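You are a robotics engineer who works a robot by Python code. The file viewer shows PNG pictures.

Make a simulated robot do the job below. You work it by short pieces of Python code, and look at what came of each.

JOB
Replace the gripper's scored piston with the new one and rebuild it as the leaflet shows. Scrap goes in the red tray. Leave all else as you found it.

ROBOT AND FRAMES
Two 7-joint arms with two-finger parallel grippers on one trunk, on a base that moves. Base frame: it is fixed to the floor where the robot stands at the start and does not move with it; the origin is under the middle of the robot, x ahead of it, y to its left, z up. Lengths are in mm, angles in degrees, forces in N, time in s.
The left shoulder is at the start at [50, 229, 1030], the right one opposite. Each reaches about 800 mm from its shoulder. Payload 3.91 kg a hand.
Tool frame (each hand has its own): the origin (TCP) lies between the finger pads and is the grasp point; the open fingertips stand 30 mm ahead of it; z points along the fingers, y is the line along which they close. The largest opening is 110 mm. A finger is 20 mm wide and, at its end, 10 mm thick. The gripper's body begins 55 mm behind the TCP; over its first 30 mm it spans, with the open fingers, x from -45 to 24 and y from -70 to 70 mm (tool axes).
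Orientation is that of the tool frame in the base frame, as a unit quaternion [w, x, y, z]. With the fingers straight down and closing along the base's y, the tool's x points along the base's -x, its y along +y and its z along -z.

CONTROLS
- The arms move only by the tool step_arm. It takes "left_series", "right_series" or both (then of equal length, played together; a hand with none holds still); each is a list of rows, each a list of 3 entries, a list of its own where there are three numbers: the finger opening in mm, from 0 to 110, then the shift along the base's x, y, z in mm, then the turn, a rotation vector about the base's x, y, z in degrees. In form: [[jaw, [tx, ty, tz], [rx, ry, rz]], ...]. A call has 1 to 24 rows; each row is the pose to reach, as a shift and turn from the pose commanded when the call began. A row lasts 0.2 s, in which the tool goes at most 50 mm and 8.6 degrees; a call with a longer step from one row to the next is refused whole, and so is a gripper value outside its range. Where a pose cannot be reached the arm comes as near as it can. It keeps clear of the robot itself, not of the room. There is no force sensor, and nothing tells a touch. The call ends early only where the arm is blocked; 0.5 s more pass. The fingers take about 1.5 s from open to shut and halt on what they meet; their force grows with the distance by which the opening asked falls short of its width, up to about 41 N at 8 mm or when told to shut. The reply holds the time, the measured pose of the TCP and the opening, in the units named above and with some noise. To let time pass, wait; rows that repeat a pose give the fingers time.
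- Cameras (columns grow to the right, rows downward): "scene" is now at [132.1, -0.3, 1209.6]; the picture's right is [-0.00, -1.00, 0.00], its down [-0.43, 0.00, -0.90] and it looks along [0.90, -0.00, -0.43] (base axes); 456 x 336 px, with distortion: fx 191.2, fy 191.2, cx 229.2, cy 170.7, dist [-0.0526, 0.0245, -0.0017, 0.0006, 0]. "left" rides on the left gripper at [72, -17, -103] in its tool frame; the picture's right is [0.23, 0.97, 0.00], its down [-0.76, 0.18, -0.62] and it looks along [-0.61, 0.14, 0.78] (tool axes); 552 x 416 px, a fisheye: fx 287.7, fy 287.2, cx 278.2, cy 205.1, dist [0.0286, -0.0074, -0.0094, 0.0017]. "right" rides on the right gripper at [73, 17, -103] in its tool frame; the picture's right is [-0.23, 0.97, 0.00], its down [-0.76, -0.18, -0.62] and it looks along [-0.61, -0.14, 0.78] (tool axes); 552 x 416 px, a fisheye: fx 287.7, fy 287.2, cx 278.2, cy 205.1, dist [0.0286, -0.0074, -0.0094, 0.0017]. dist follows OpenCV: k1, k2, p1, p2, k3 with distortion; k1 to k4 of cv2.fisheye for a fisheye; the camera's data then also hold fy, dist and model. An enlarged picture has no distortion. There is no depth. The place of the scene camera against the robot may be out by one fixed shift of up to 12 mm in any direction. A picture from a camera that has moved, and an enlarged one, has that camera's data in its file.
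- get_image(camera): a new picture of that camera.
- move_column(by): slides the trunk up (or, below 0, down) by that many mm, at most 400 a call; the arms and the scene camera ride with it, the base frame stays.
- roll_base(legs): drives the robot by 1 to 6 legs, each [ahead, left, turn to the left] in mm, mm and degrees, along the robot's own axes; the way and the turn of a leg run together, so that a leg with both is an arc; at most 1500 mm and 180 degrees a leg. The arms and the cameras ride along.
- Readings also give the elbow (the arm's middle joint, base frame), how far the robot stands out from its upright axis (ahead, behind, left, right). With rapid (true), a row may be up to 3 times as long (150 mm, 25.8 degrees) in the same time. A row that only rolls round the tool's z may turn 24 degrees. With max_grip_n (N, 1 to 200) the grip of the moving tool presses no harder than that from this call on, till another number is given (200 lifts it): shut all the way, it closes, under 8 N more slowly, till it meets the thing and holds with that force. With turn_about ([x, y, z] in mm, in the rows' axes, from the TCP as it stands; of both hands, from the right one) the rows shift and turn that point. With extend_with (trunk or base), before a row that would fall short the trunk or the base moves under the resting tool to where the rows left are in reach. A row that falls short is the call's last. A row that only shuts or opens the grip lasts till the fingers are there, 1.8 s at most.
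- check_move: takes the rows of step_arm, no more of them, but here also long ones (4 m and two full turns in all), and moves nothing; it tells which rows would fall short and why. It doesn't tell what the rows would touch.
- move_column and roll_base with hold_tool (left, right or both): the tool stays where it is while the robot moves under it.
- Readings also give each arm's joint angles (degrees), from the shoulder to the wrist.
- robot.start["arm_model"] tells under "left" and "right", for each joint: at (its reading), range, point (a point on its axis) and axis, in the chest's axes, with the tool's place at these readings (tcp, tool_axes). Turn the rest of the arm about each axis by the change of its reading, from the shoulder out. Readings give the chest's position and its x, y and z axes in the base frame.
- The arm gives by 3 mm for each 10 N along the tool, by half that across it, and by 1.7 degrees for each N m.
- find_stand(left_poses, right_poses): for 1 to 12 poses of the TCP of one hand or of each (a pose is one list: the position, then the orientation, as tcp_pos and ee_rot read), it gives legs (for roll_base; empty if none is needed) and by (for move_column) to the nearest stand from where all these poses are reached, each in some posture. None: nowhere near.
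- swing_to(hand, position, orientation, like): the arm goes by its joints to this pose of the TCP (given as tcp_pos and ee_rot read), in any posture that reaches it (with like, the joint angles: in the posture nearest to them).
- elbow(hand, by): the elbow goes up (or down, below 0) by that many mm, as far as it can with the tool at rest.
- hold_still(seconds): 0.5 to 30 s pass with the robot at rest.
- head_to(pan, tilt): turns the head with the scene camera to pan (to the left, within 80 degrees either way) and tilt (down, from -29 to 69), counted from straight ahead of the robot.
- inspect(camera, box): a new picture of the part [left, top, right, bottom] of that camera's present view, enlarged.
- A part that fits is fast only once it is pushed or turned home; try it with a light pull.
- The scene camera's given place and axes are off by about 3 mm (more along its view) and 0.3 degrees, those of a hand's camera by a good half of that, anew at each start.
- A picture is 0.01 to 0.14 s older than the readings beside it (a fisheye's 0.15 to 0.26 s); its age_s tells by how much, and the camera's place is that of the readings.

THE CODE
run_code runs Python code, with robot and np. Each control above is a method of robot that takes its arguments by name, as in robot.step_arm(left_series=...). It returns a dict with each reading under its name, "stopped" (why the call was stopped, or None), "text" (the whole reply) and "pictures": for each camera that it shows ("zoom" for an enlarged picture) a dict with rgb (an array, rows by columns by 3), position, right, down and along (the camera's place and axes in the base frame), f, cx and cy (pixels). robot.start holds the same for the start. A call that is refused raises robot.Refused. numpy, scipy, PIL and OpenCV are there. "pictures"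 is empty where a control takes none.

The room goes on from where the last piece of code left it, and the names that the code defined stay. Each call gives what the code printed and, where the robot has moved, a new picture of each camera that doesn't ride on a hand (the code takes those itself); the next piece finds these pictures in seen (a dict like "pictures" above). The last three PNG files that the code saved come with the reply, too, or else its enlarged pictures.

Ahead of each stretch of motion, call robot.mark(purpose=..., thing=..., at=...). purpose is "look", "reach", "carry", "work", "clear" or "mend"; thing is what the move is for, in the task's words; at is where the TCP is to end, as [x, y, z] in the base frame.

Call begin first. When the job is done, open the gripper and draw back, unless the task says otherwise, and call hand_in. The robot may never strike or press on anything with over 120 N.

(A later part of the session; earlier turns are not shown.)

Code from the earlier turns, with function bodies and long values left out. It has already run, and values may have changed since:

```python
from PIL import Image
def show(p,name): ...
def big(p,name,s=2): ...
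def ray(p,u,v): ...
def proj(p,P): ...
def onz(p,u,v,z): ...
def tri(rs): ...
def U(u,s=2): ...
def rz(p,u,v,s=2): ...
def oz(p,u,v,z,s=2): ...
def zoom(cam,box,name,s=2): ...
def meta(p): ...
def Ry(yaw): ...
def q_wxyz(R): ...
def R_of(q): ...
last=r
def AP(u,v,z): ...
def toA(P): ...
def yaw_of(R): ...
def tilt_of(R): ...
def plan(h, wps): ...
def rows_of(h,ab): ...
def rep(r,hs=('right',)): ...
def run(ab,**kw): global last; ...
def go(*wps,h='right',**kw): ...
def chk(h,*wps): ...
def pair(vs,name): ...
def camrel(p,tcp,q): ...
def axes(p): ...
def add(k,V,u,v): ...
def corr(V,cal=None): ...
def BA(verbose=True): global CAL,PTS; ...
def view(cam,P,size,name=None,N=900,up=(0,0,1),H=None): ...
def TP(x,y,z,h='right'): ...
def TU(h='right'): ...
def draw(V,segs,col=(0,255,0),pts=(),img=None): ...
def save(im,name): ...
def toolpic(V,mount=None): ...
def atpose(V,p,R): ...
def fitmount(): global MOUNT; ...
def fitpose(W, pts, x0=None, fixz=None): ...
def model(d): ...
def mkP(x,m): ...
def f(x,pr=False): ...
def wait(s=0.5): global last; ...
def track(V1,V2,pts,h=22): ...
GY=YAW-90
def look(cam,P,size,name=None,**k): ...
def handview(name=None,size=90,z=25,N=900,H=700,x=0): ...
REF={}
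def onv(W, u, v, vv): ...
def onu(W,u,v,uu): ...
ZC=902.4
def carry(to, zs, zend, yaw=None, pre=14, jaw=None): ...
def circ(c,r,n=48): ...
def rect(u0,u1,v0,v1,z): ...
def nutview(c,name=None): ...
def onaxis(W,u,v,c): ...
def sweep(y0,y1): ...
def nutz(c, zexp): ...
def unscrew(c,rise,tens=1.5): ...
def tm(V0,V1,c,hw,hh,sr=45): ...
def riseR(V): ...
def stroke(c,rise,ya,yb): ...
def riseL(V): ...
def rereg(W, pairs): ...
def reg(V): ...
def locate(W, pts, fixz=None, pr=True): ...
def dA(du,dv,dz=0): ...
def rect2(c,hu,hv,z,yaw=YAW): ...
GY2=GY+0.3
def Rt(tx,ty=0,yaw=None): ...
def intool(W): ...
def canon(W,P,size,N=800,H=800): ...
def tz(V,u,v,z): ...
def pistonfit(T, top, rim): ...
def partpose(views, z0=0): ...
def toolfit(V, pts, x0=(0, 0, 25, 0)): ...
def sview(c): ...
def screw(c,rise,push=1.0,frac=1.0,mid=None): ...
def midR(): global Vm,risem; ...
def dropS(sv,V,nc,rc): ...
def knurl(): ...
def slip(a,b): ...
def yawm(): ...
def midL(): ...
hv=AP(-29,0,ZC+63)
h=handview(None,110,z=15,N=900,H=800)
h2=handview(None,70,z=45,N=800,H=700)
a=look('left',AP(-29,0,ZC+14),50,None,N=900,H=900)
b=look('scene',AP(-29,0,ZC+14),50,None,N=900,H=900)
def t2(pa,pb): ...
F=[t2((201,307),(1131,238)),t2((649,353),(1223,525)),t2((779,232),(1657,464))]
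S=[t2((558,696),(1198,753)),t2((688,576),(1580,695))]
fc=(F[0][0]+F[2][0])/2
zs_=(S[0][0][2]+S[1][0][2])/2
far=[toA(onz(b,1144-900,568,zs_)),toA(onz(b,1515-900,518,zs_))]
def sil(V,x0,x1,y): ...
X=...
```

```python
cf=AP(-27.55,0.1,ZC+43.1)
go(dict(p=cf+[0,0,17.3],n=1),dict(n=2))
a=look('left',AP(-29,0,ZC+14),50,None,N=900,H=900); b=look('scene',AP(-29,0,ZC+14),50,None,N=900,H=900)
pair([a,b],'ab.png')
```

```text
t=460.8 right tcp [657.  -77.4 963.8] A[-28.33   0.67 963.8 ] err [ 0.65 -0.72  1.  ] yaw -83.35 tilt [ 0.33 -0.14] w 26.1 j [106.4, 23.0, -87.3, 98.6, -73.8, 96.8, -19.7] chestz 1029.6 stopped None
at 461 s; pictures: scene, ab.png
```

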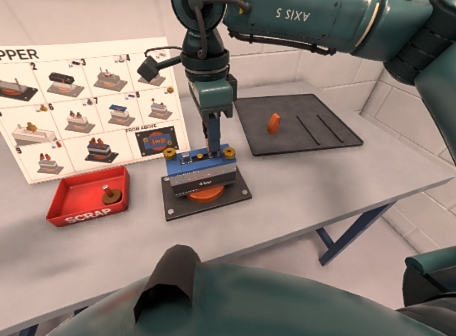

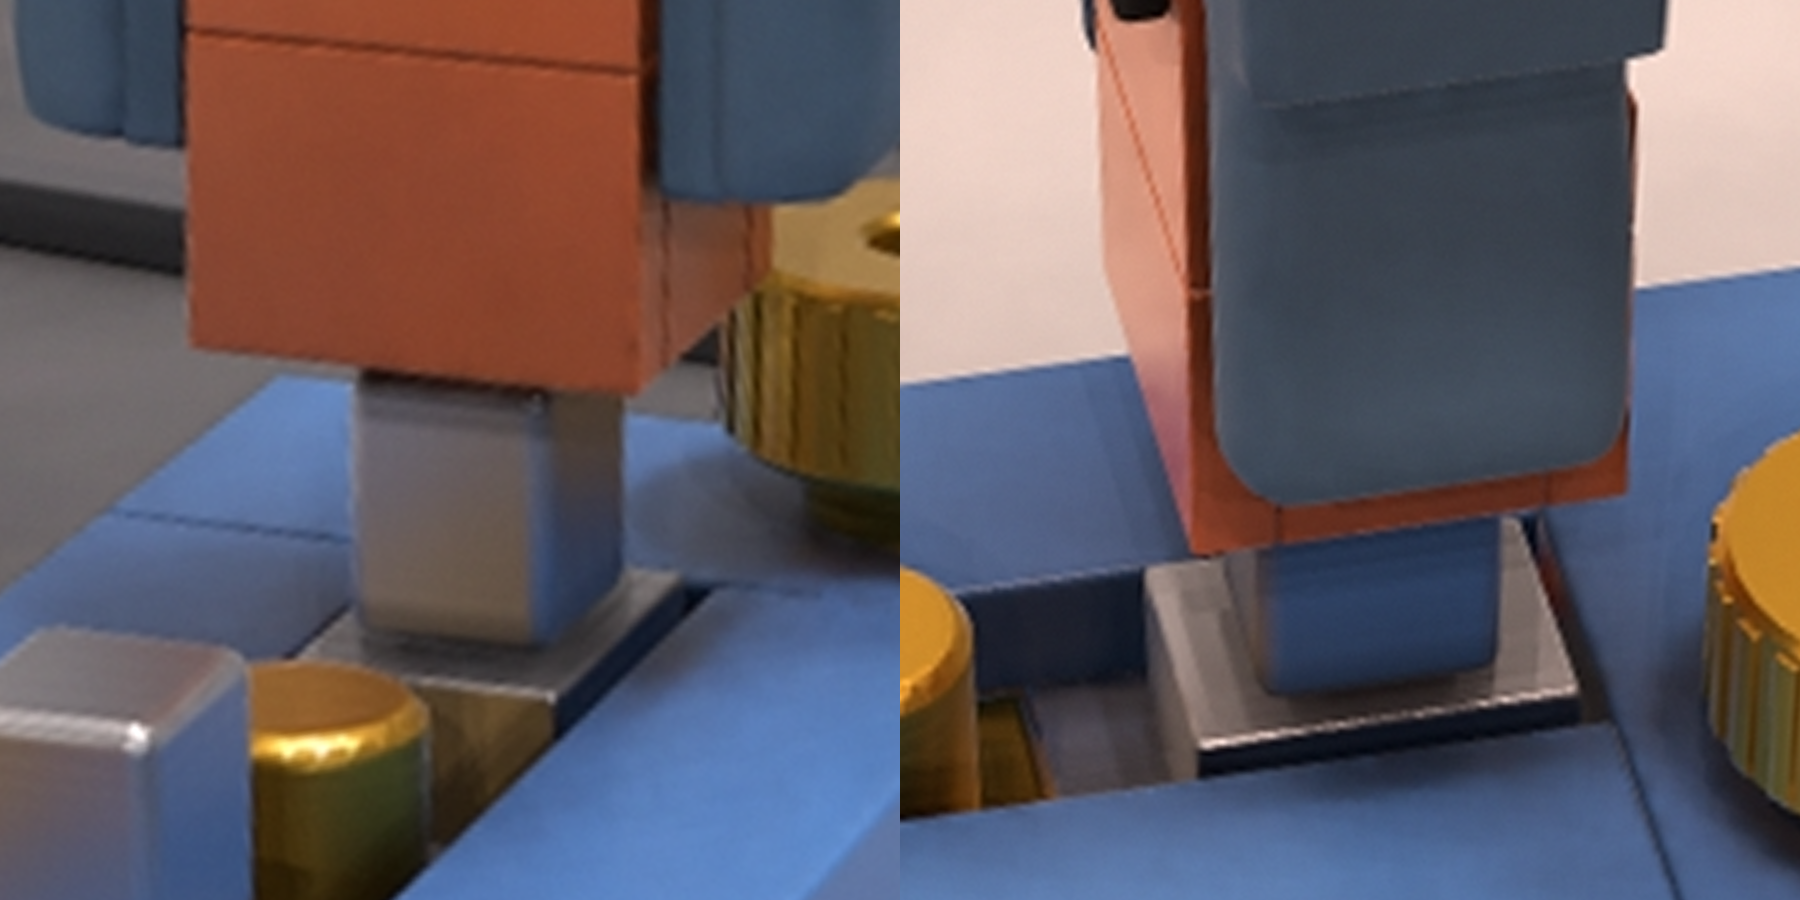

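```python
F=[t2((192,348),(1104,266)),t2((640,394),(1194,556)),t2((771,273),(1628,493))]
fc=(F[0][0]+F[2][0])/2; print('finger centre',fc,[f[1] for f in F])
assert abs(fc[0]+29.17)<0.6 and abs(fc[1]+2.3)<0.7
go(dict(p=cf+[0,0,12],n=2),dict(p=cf+[0,0,8],n=1),dict(n=2))
a=look('left',AP(-29,0,ZC+14),50,None,N=900,H=900); b=look('scene',AP(-29,0,ZC+14),50,None,N=900,H=900)
pair([a,b],'ab.png')
```

```text
finger centre [-29.05  -2.47 924.26] [[0.61, 0.61], [0.64, 0.64], [0.6, 0.6]]
t=461.9 right tcp [656.1 -77.5 954.1] A[-28.34  -0.24 954.1 ] err [-0.25 -0.82  0.6 ] yaw -83.35 tilt [ 0.17 -0.15] w 26.1 j [105.5, 23.2, -87.9, 99.3, -74.7, 95.9, -19.4] chestz 1029.6 stopped None
at 462 s; pictures: scene, ab.png
```

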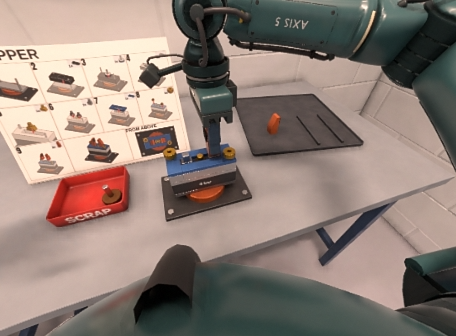

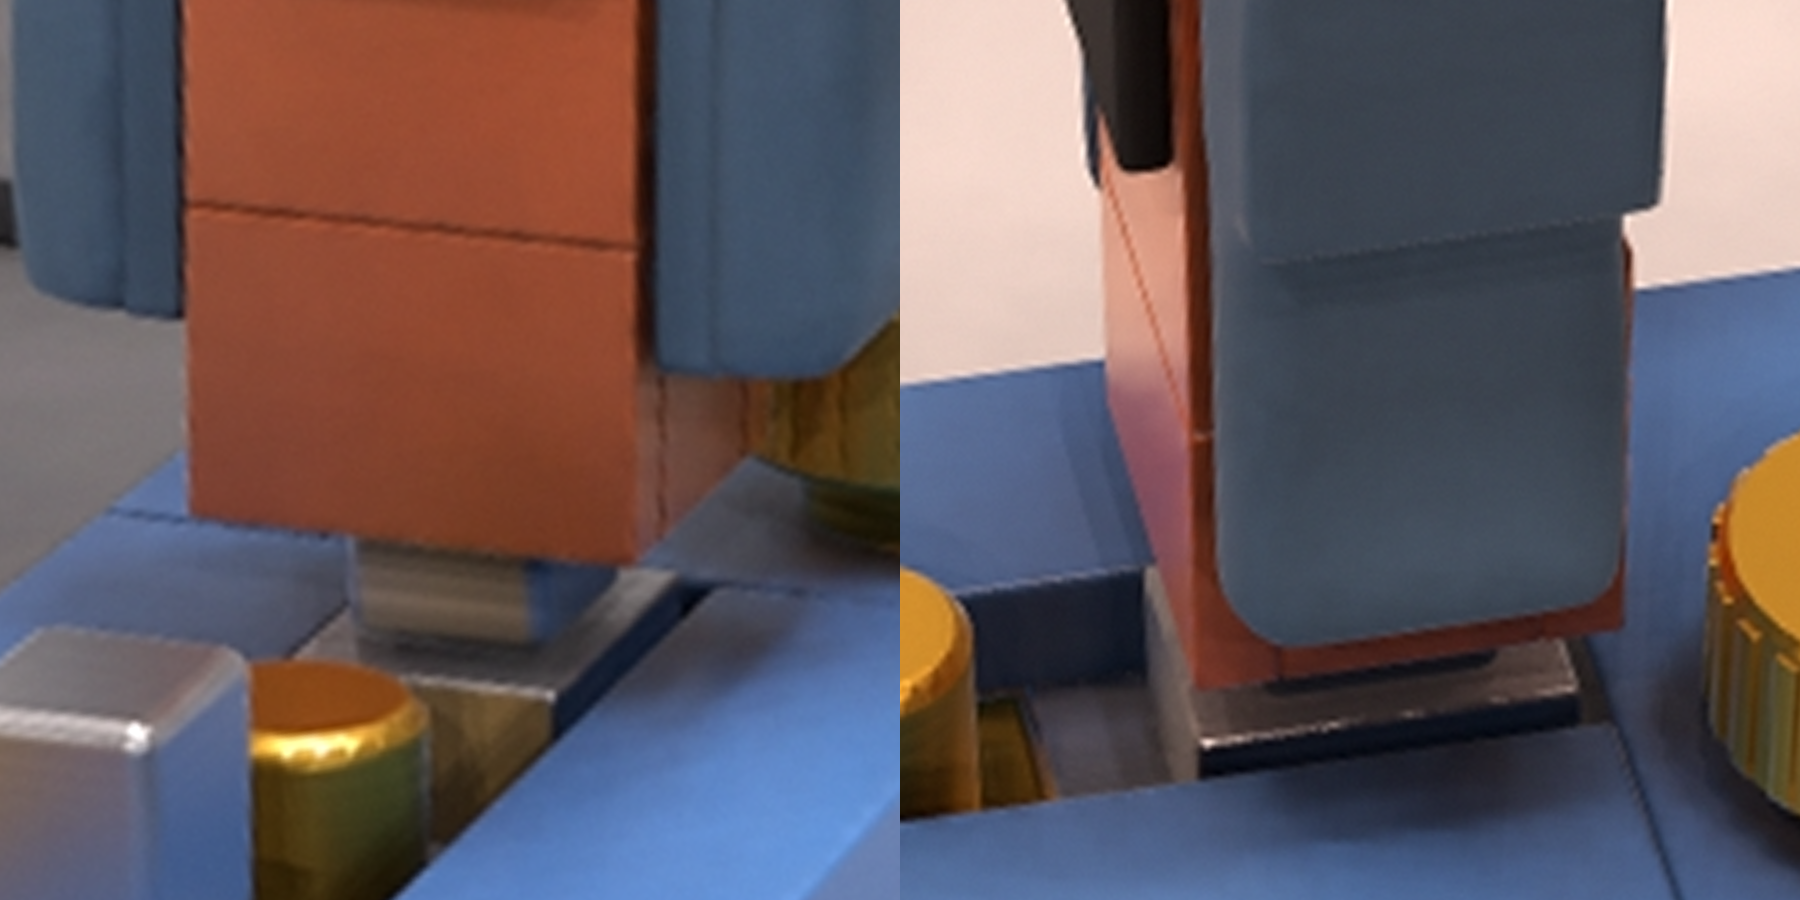

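```python
robot.mark(purpose='work',thing='right orange finger',at=[float(x) for x in cf])
go(dict(p=cf+[0,0,1],n=2),dict(p=cf-[0,0,6],n=2),dict(n=2))
a1=look('left',AP(-29,0,ZC+14),50,None,N=900,H=900); b1=look('scene',AP(-29,0,ZC+14),50,None,N=900,H=900)
pair([a1,b1],'ab.png')
h=handview(None,110,z=15,N=900,H=800)
pair([canon(REF['fR'],[0,0,15],90,800,700),canon(h,[0,0,15],90,800,700)],'c.png')
```

```text
t=463.2 right tcp [656.1 -76.9 945. ] A[-27.74  -0.17 945.  ] err [-0.25 -0.22  5.5 ] yaw -83.35 tilt [ 0.33 -0.14] w 26.1 j [104.6, 23.3, -88.3, 99.8, -75.6, 95.1, -19.3] chestz 1029.8 stopped None
at 463 s; pictures: scene, ab.png, c.png
```

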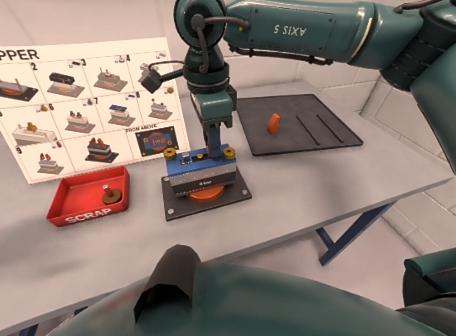

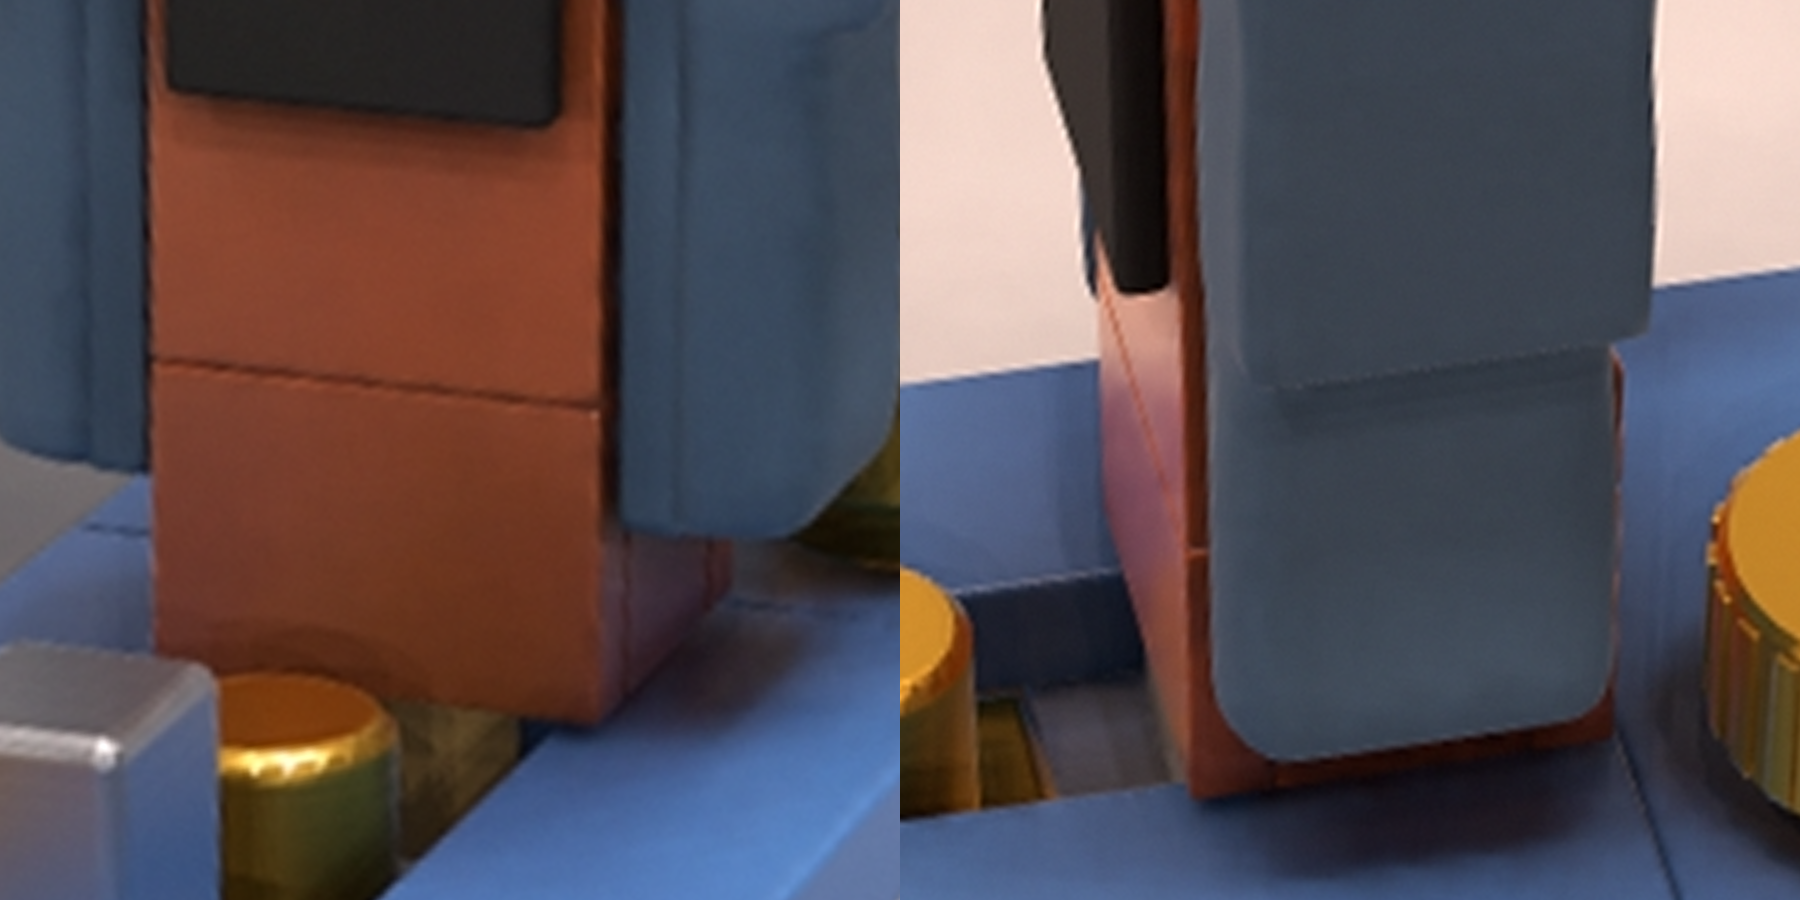

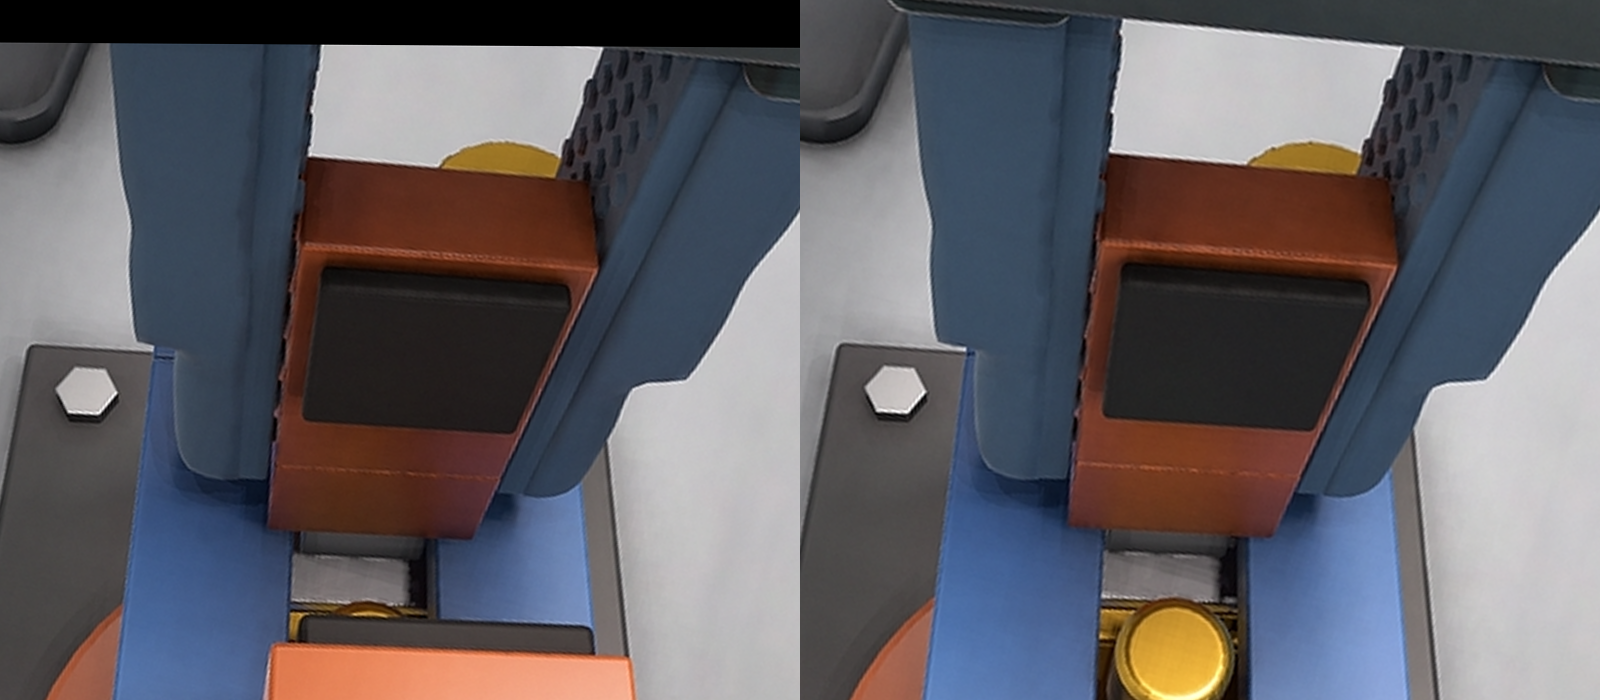

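```python
go(dict(p=cf+[0,0,1.0],n=2),dict(n=2))
a2=look('left',AP(-29,0,ZC+14),50,None,N=900,H=900); b2=look('scene',AP(-29,0,ZC+14),50,None,N=900,H=900)
pair([a2,b2],'ab.png')
n,q=tm(a1,a2,(420,130),150,60,sr=70); p,q2=tm(a1,a2,(300,740),100,60,sr=70); print('left: finger',n,q,'wedge',p,q2,'rise',-(n[1]-p[1])/17)
n,q=tm(b1,b2,(230,260),50,60,sr=70); p,q2=tm(b1,b2,(70,680),60,80,sr=50); print('scene: finger',n,q,'ref',p,q2,'rise',-(n[1]-p[1])/14.3)
```

```text
t=464.1 right tcp [657.1 -76.6 947.9] A[-27.55   0.85 947.9 ] err [0.75 0.08 1.4 ] yaw -83.35 tilt [ 0.33 -0.14] w 26.1 j [104.8, 23.3, -88.2, 99.6, -75.4, 95.4, -19.3] chestz 1029.6 stopped None
left: finger [ 11.03 -37.67] 0.9956327080726624 wedge [ 16.26 -11.  ] 0.9893214106559753 rise 1.568849
scene: finger [  0.94 -29.38] 0.9923741221427917 ref [ 0.51 -0.29] 0.9980466961860657 rise 2.034274
at 464 s; pictures: scene, ab.png
```

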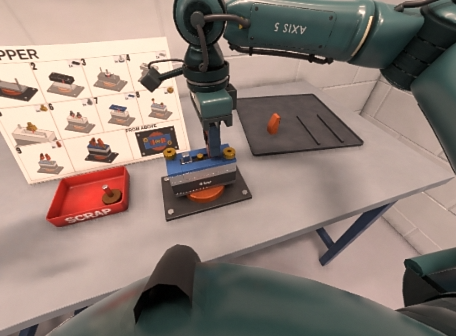

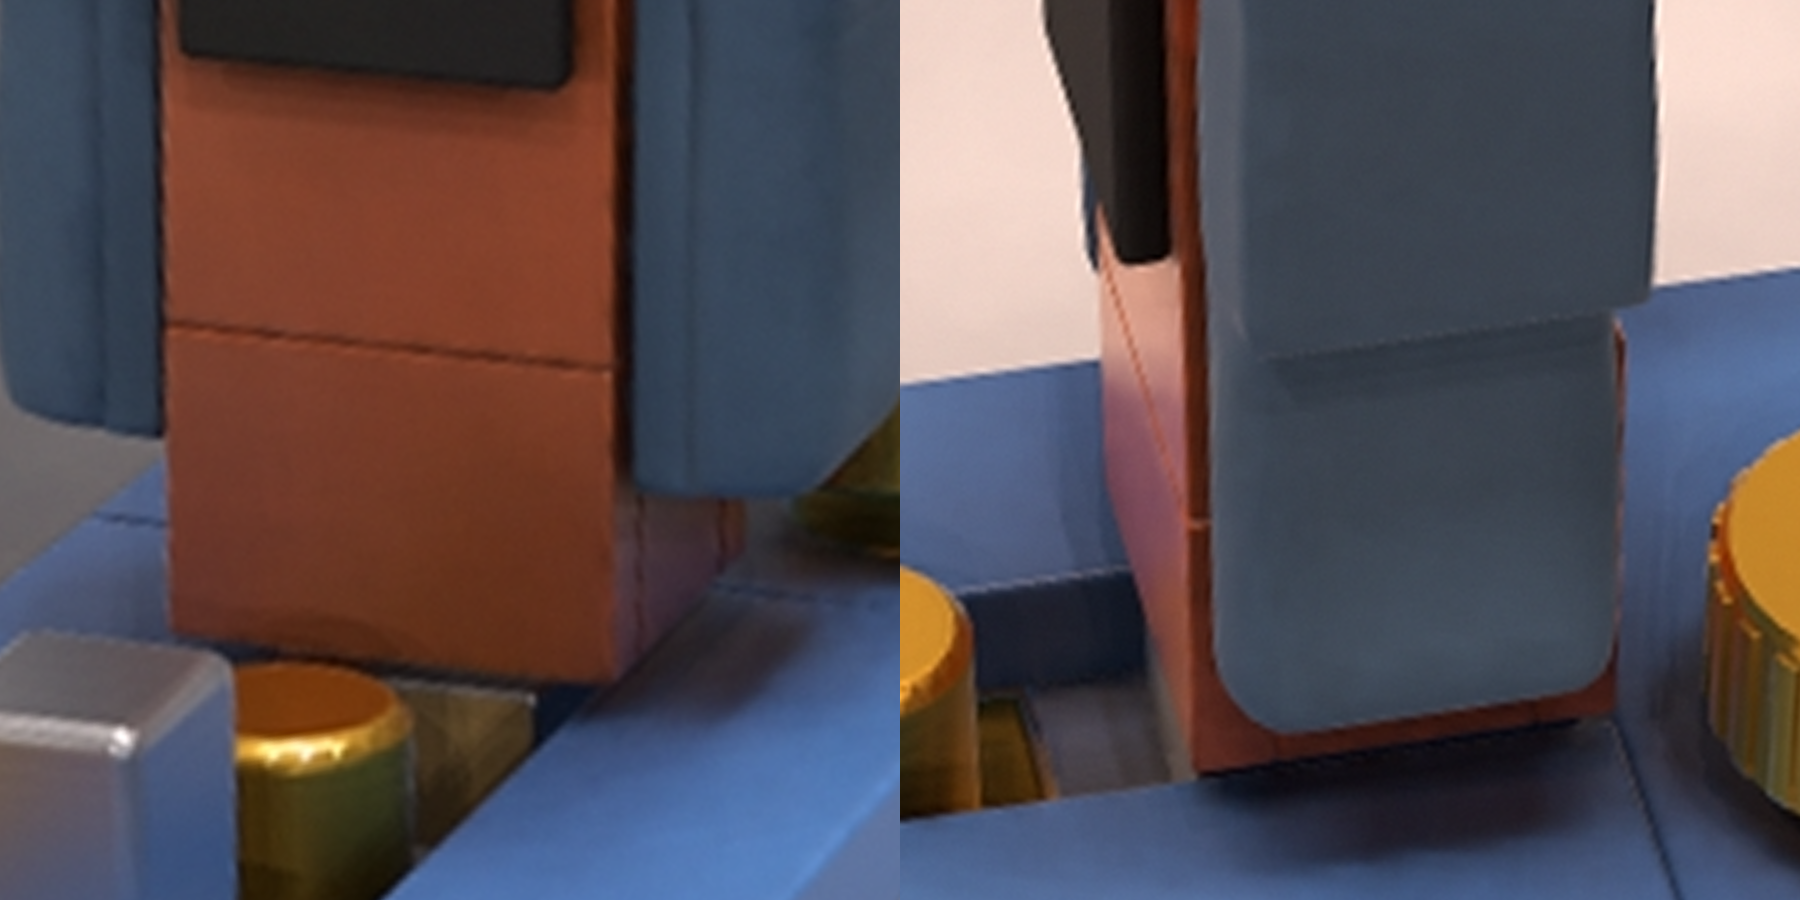

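```python
robot.mark(purpose='work',thing='right orange finger',at=[float(x) for x in cf])
go(dict(p=cf+[0,0,17.3],n=2),dict(n=2))
a=look('left',AP(-29,0,ZC+14),50,None,N=900,H=900); b=look('scene',AP(-29,0,ZC+14),50,None,N=900,H=900)
pair([a,b],'ab.png')
```

```text
t=465.2 right tcp [655.6 -76.1 964.4] A[-26.89  -0.58 964.4 ] err [-0.75  0.58  1.6 ] yaw -83.35 tilt [ 0.33 -0.14] w 26.1 j [106.2, 23.0, -87.0, 98.7, -73.9, 97.0, -19.6] chestz 1029.6 stopped None
at 465 s; pictures: scene, ab.png
```

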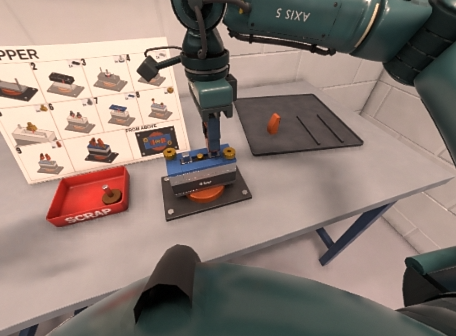

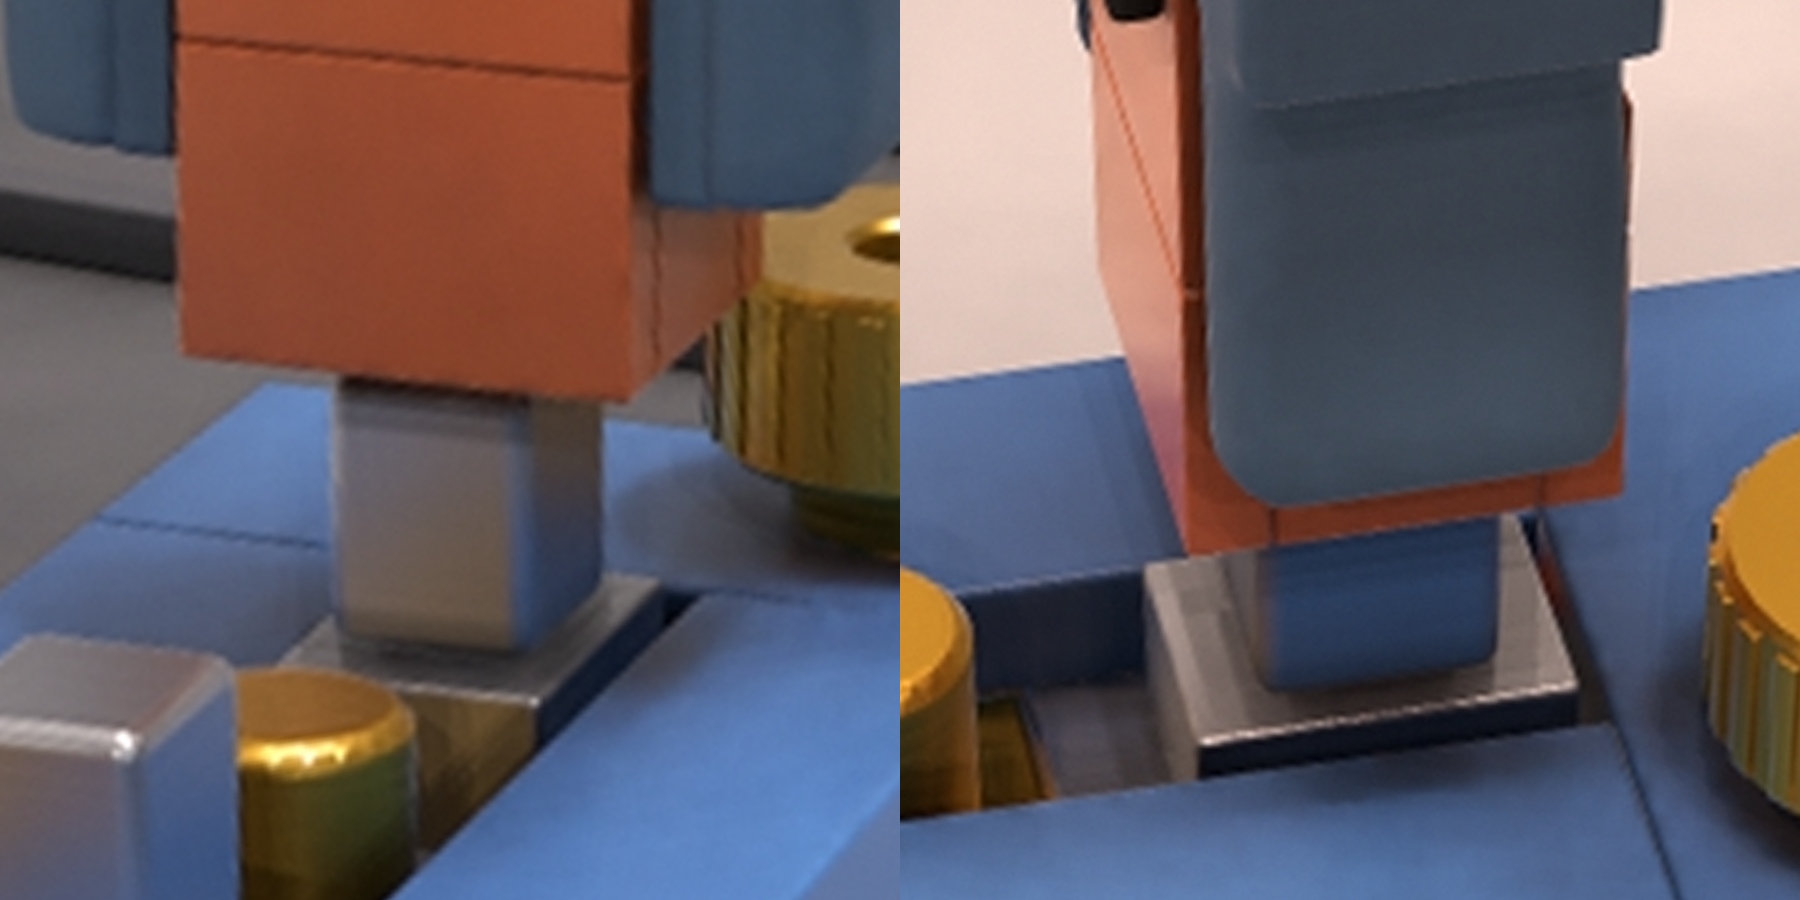

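```python
cf=cf+dA(-0.1,0.2,0)
go(dict(p=cf+[0,0,12],n=2),dict(p=cf+[0,0,1],n=2),dict(p=cf-[0,0,12],n=3),dict(n=2))
a3=look('left',AP(-29,0,ZC+14),50,None,N=900,H=900); b3=look('scene',AP(-29,0,ZC+14),50,None,N=900,H=900)
pair([a3,b3],'ab.png')
def frise(a1,b1,a2,b2):
    n,q=tm(a1,a2,(420,130),150,60,sr=70); p,q2=tm(a1,a2,(300,740),100,60,sr=70); r1=-(n[1]-p[1])/17
    n,q3=tm(b1,b2,(230,260),50,60,sr=70); p,q4=tm(b1,b2,(70,680),60,80,sr=50); r2=-(n[1]-p[1])/14.3
    return np.round([r1,r2,q,q2,q3,q4],2)
print(frise(a1,b1,a3,b3))
```

```text
t=467.0 right tcp [656.2 -77.7 946. ] A[-28.55  -0.16 946.  ] err [-0.36 -0.94 12.5 ] yaw -83.51 tilt [ 0.41 -0.06] w 26.1 j [104.3, 23.4, -88.0, 99.9, -76.0, 95.2, -19.1] chestz 1030.4 stopped None
[-0.26 -0.52  1.    0.99  0.99  1.  ]
at 467 s; pictures: scene, ab.png
```

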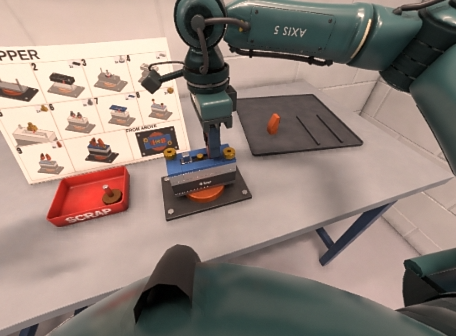

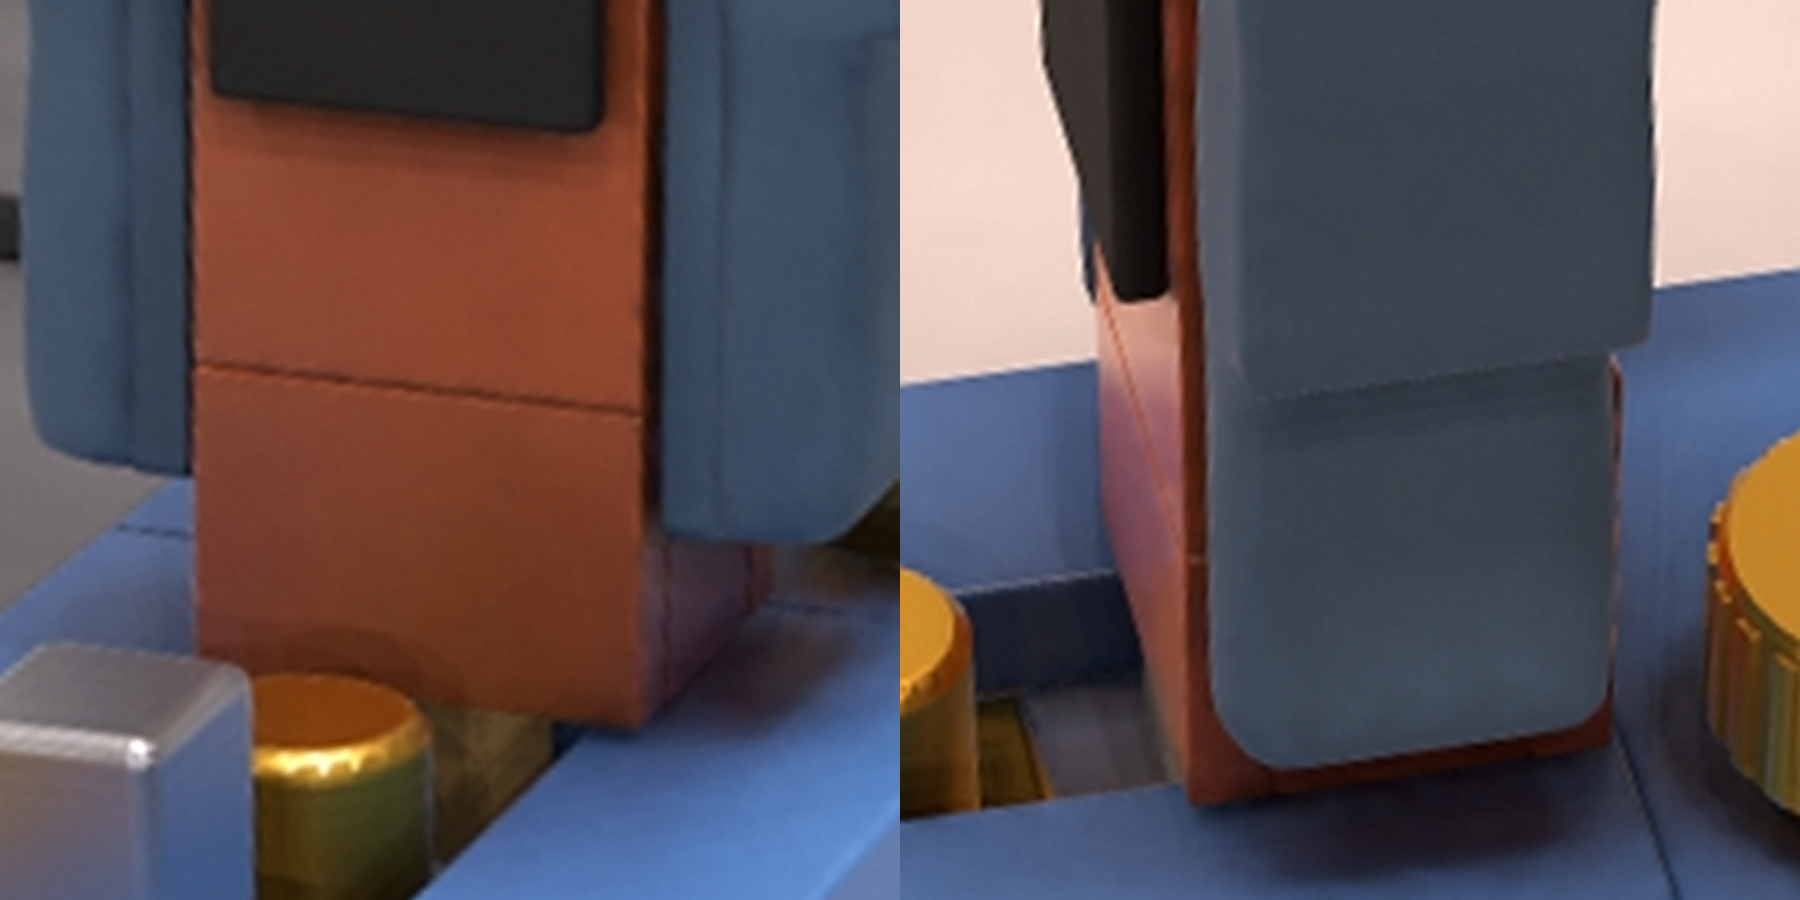

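```python
go(dict(p=cf-[0,0,1.8],n=2),dict(n=1))
go(dict(n=2),max_grip_n=2)
a4=look('left',AP(-29,0,ZC+14),50,None,N=900,H=900); b4=look('scene',AP(-29,0,ZC+14),50,None,N=900,H=900)
print('rest vs first press',frise(a1,b1,a4,b4))
go(dict(p=cf+[0,0,1.2],n=3),dict(n=2))
a5=look('left',AP(-29,0,ZC+14),50,None,N=900,H=900); b5=look('scene',AP(-29,0,ZC+14),50,None,N=900,H=900)
print('pull vs rest',frise(a4,b4,a5,b5))
pair([a4,a5],'ab.png')
```

```text
t=467.7 right tcp [656.5 -77.6 946.1] A[-28.48   0.15 946.1 ] err [-0.06 -0.84  2.4 ] yaw -83.51 tilt [ 0.09 -0.24] w 26.1 j [104.4, 23.3, -87.9, 99.8, -75.7, 95.4, -19.1] chestz 1028.2 stopped None
t=468.2 right tcp [656.5 -77.6 946.1] A[-28.48   0.15 946.1 ] err [-0.06 -0.84  2.4 ] yaw -83.51 tilt [ 0.09 -0.24] w 25.7 j [104.4, 23.3, -88.0, 99.9, -75.7, 95.4, -19.1] chestz 1028.5 stopped None
rest vs first press [-0.12 -0.19  1.    0.99  0.99  1.  ]
t=469.3 right tcp [656.1 -76.4 946.5] A[-27.24  -0.12 946.5 ] err [-0.46  0.36 -0.2 ] yaw -83.35 tilt [ 0.09 -0.24] w 26.2 j [104.5, 23.3, -87.9, 99.8, -75.6, 95.6, -19.1] chestz 1028.5 stopped None
pull vs rest [1.27 1.41 1.   0.99 1.   1.  ]
at 469 s; pictures: scene, ab.png
```

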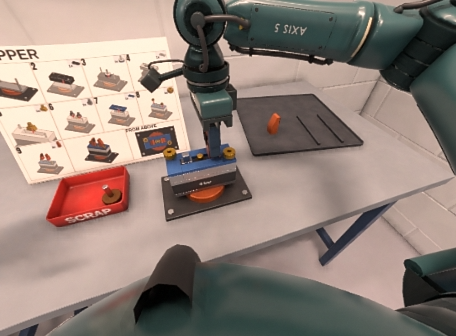

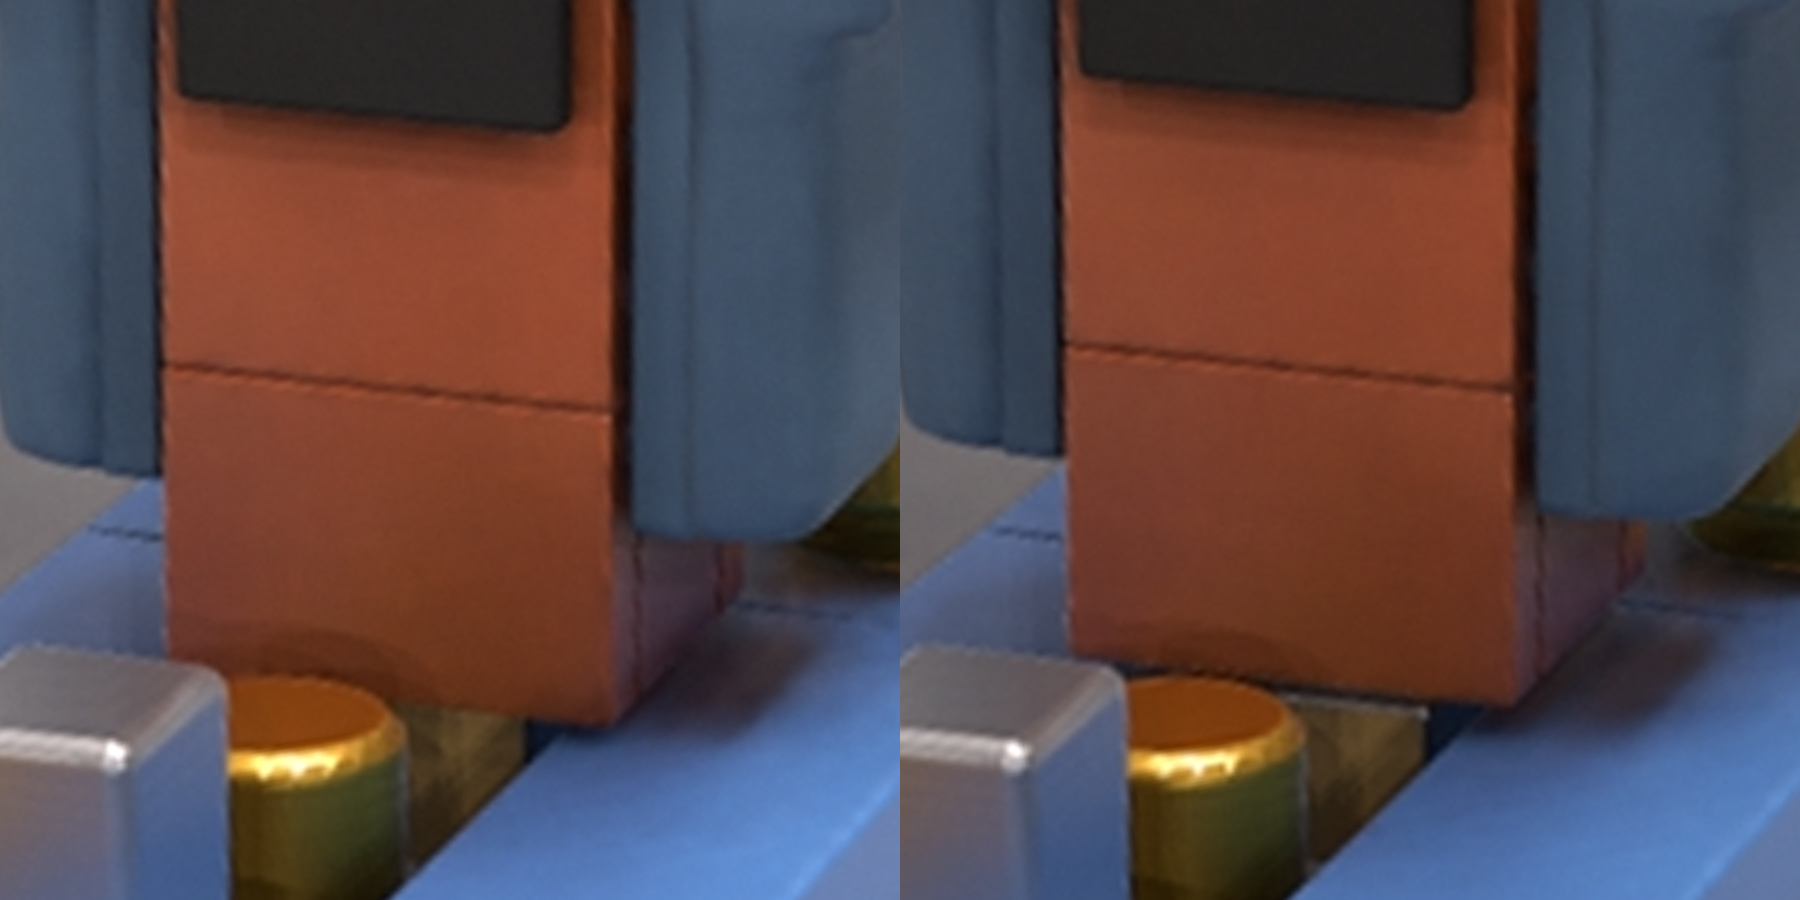

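```python
go(dict(p=cf-[0,0,6],n=2),dict(p=cf-[0,0,2.2],n=1),max_grip_n=40)
robot.mark(purpose='clear',thing='right orange finger',at=[float(cf[0]),float(cf[1]),ZC+104])
go(dict(jaw=42),dict(p=[cf[0],cf[1],ZC+72],n=1),dict(p=[cf[0],cf[1],ZC+104],n=1))
gl=np.array([845,-298,845.6])
robot.mark(purpose='reach',thing='left orange finger',at=[float(x) for x in gl])
go(dict(p=[700,-130,ZC+104],step=42),dict(p=[828,-278,945],yaw=GY,step=45),dict(p=[gl[0],gl[1],905]),dict(p=gl+[0,0,22],n=1),dict(p=gl,n=1),dict(n=2))
h=handview(None,110,z=15,N=900,H=800)
pair([canon(REF['fL'],[0,0,15],90,800,700),canon(h,[0,0,15],90,800,700)],'c.png')
Ps=look('scene',AP(0,0,ZC+22),170,None,N=1400,H=700); Pl=look('left',AP(0,0,ZC+26),170,None,N=1400,H=750)
Image.fromarray(np.vstack([Ps['rgb'],Pl['rgb']])).save('p.png')
```

```text
t=470.1 right tcp [656.  -76.5 946.2] A[-27.33  -0.23 946.2 ] err [-0.56  0.26  2.9 ] yaw -83.51 tilt [ 0.09 -0.08] w 25.8 j [104.3, 23.3, -87.9, 99.9, -75.8, 95.4, -19.1] chestz 1028.6 stopped None
t=471.8 right tcp [ 656.6  -77.8 1007.2] A[ -28.69    0.23 1007.2 ] err [ 0.04 -1.04  0.8 ] yaw -83.35 tilt [ 0.09 -0.08] w 41.6 j [110.3, 22.0, -84.9, 94.9, -70.0, 100.7, -20.9] chestz 1031.1 stopped None
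t=474.4 right tcp [ 844.1 -298.   844.8] A[-267.71  163.06  844.8 ] err [-0.9  0.  -0.8] yaw -83.92 tilt [-0.08 -0.09] w 41.6 j [91.4, 31.7, -92.0, 56.2, -88.2, 89.8, -71.6] chestz 1031.1 stopped None
at 474 s; pictures: scene, c.png, p.png
```

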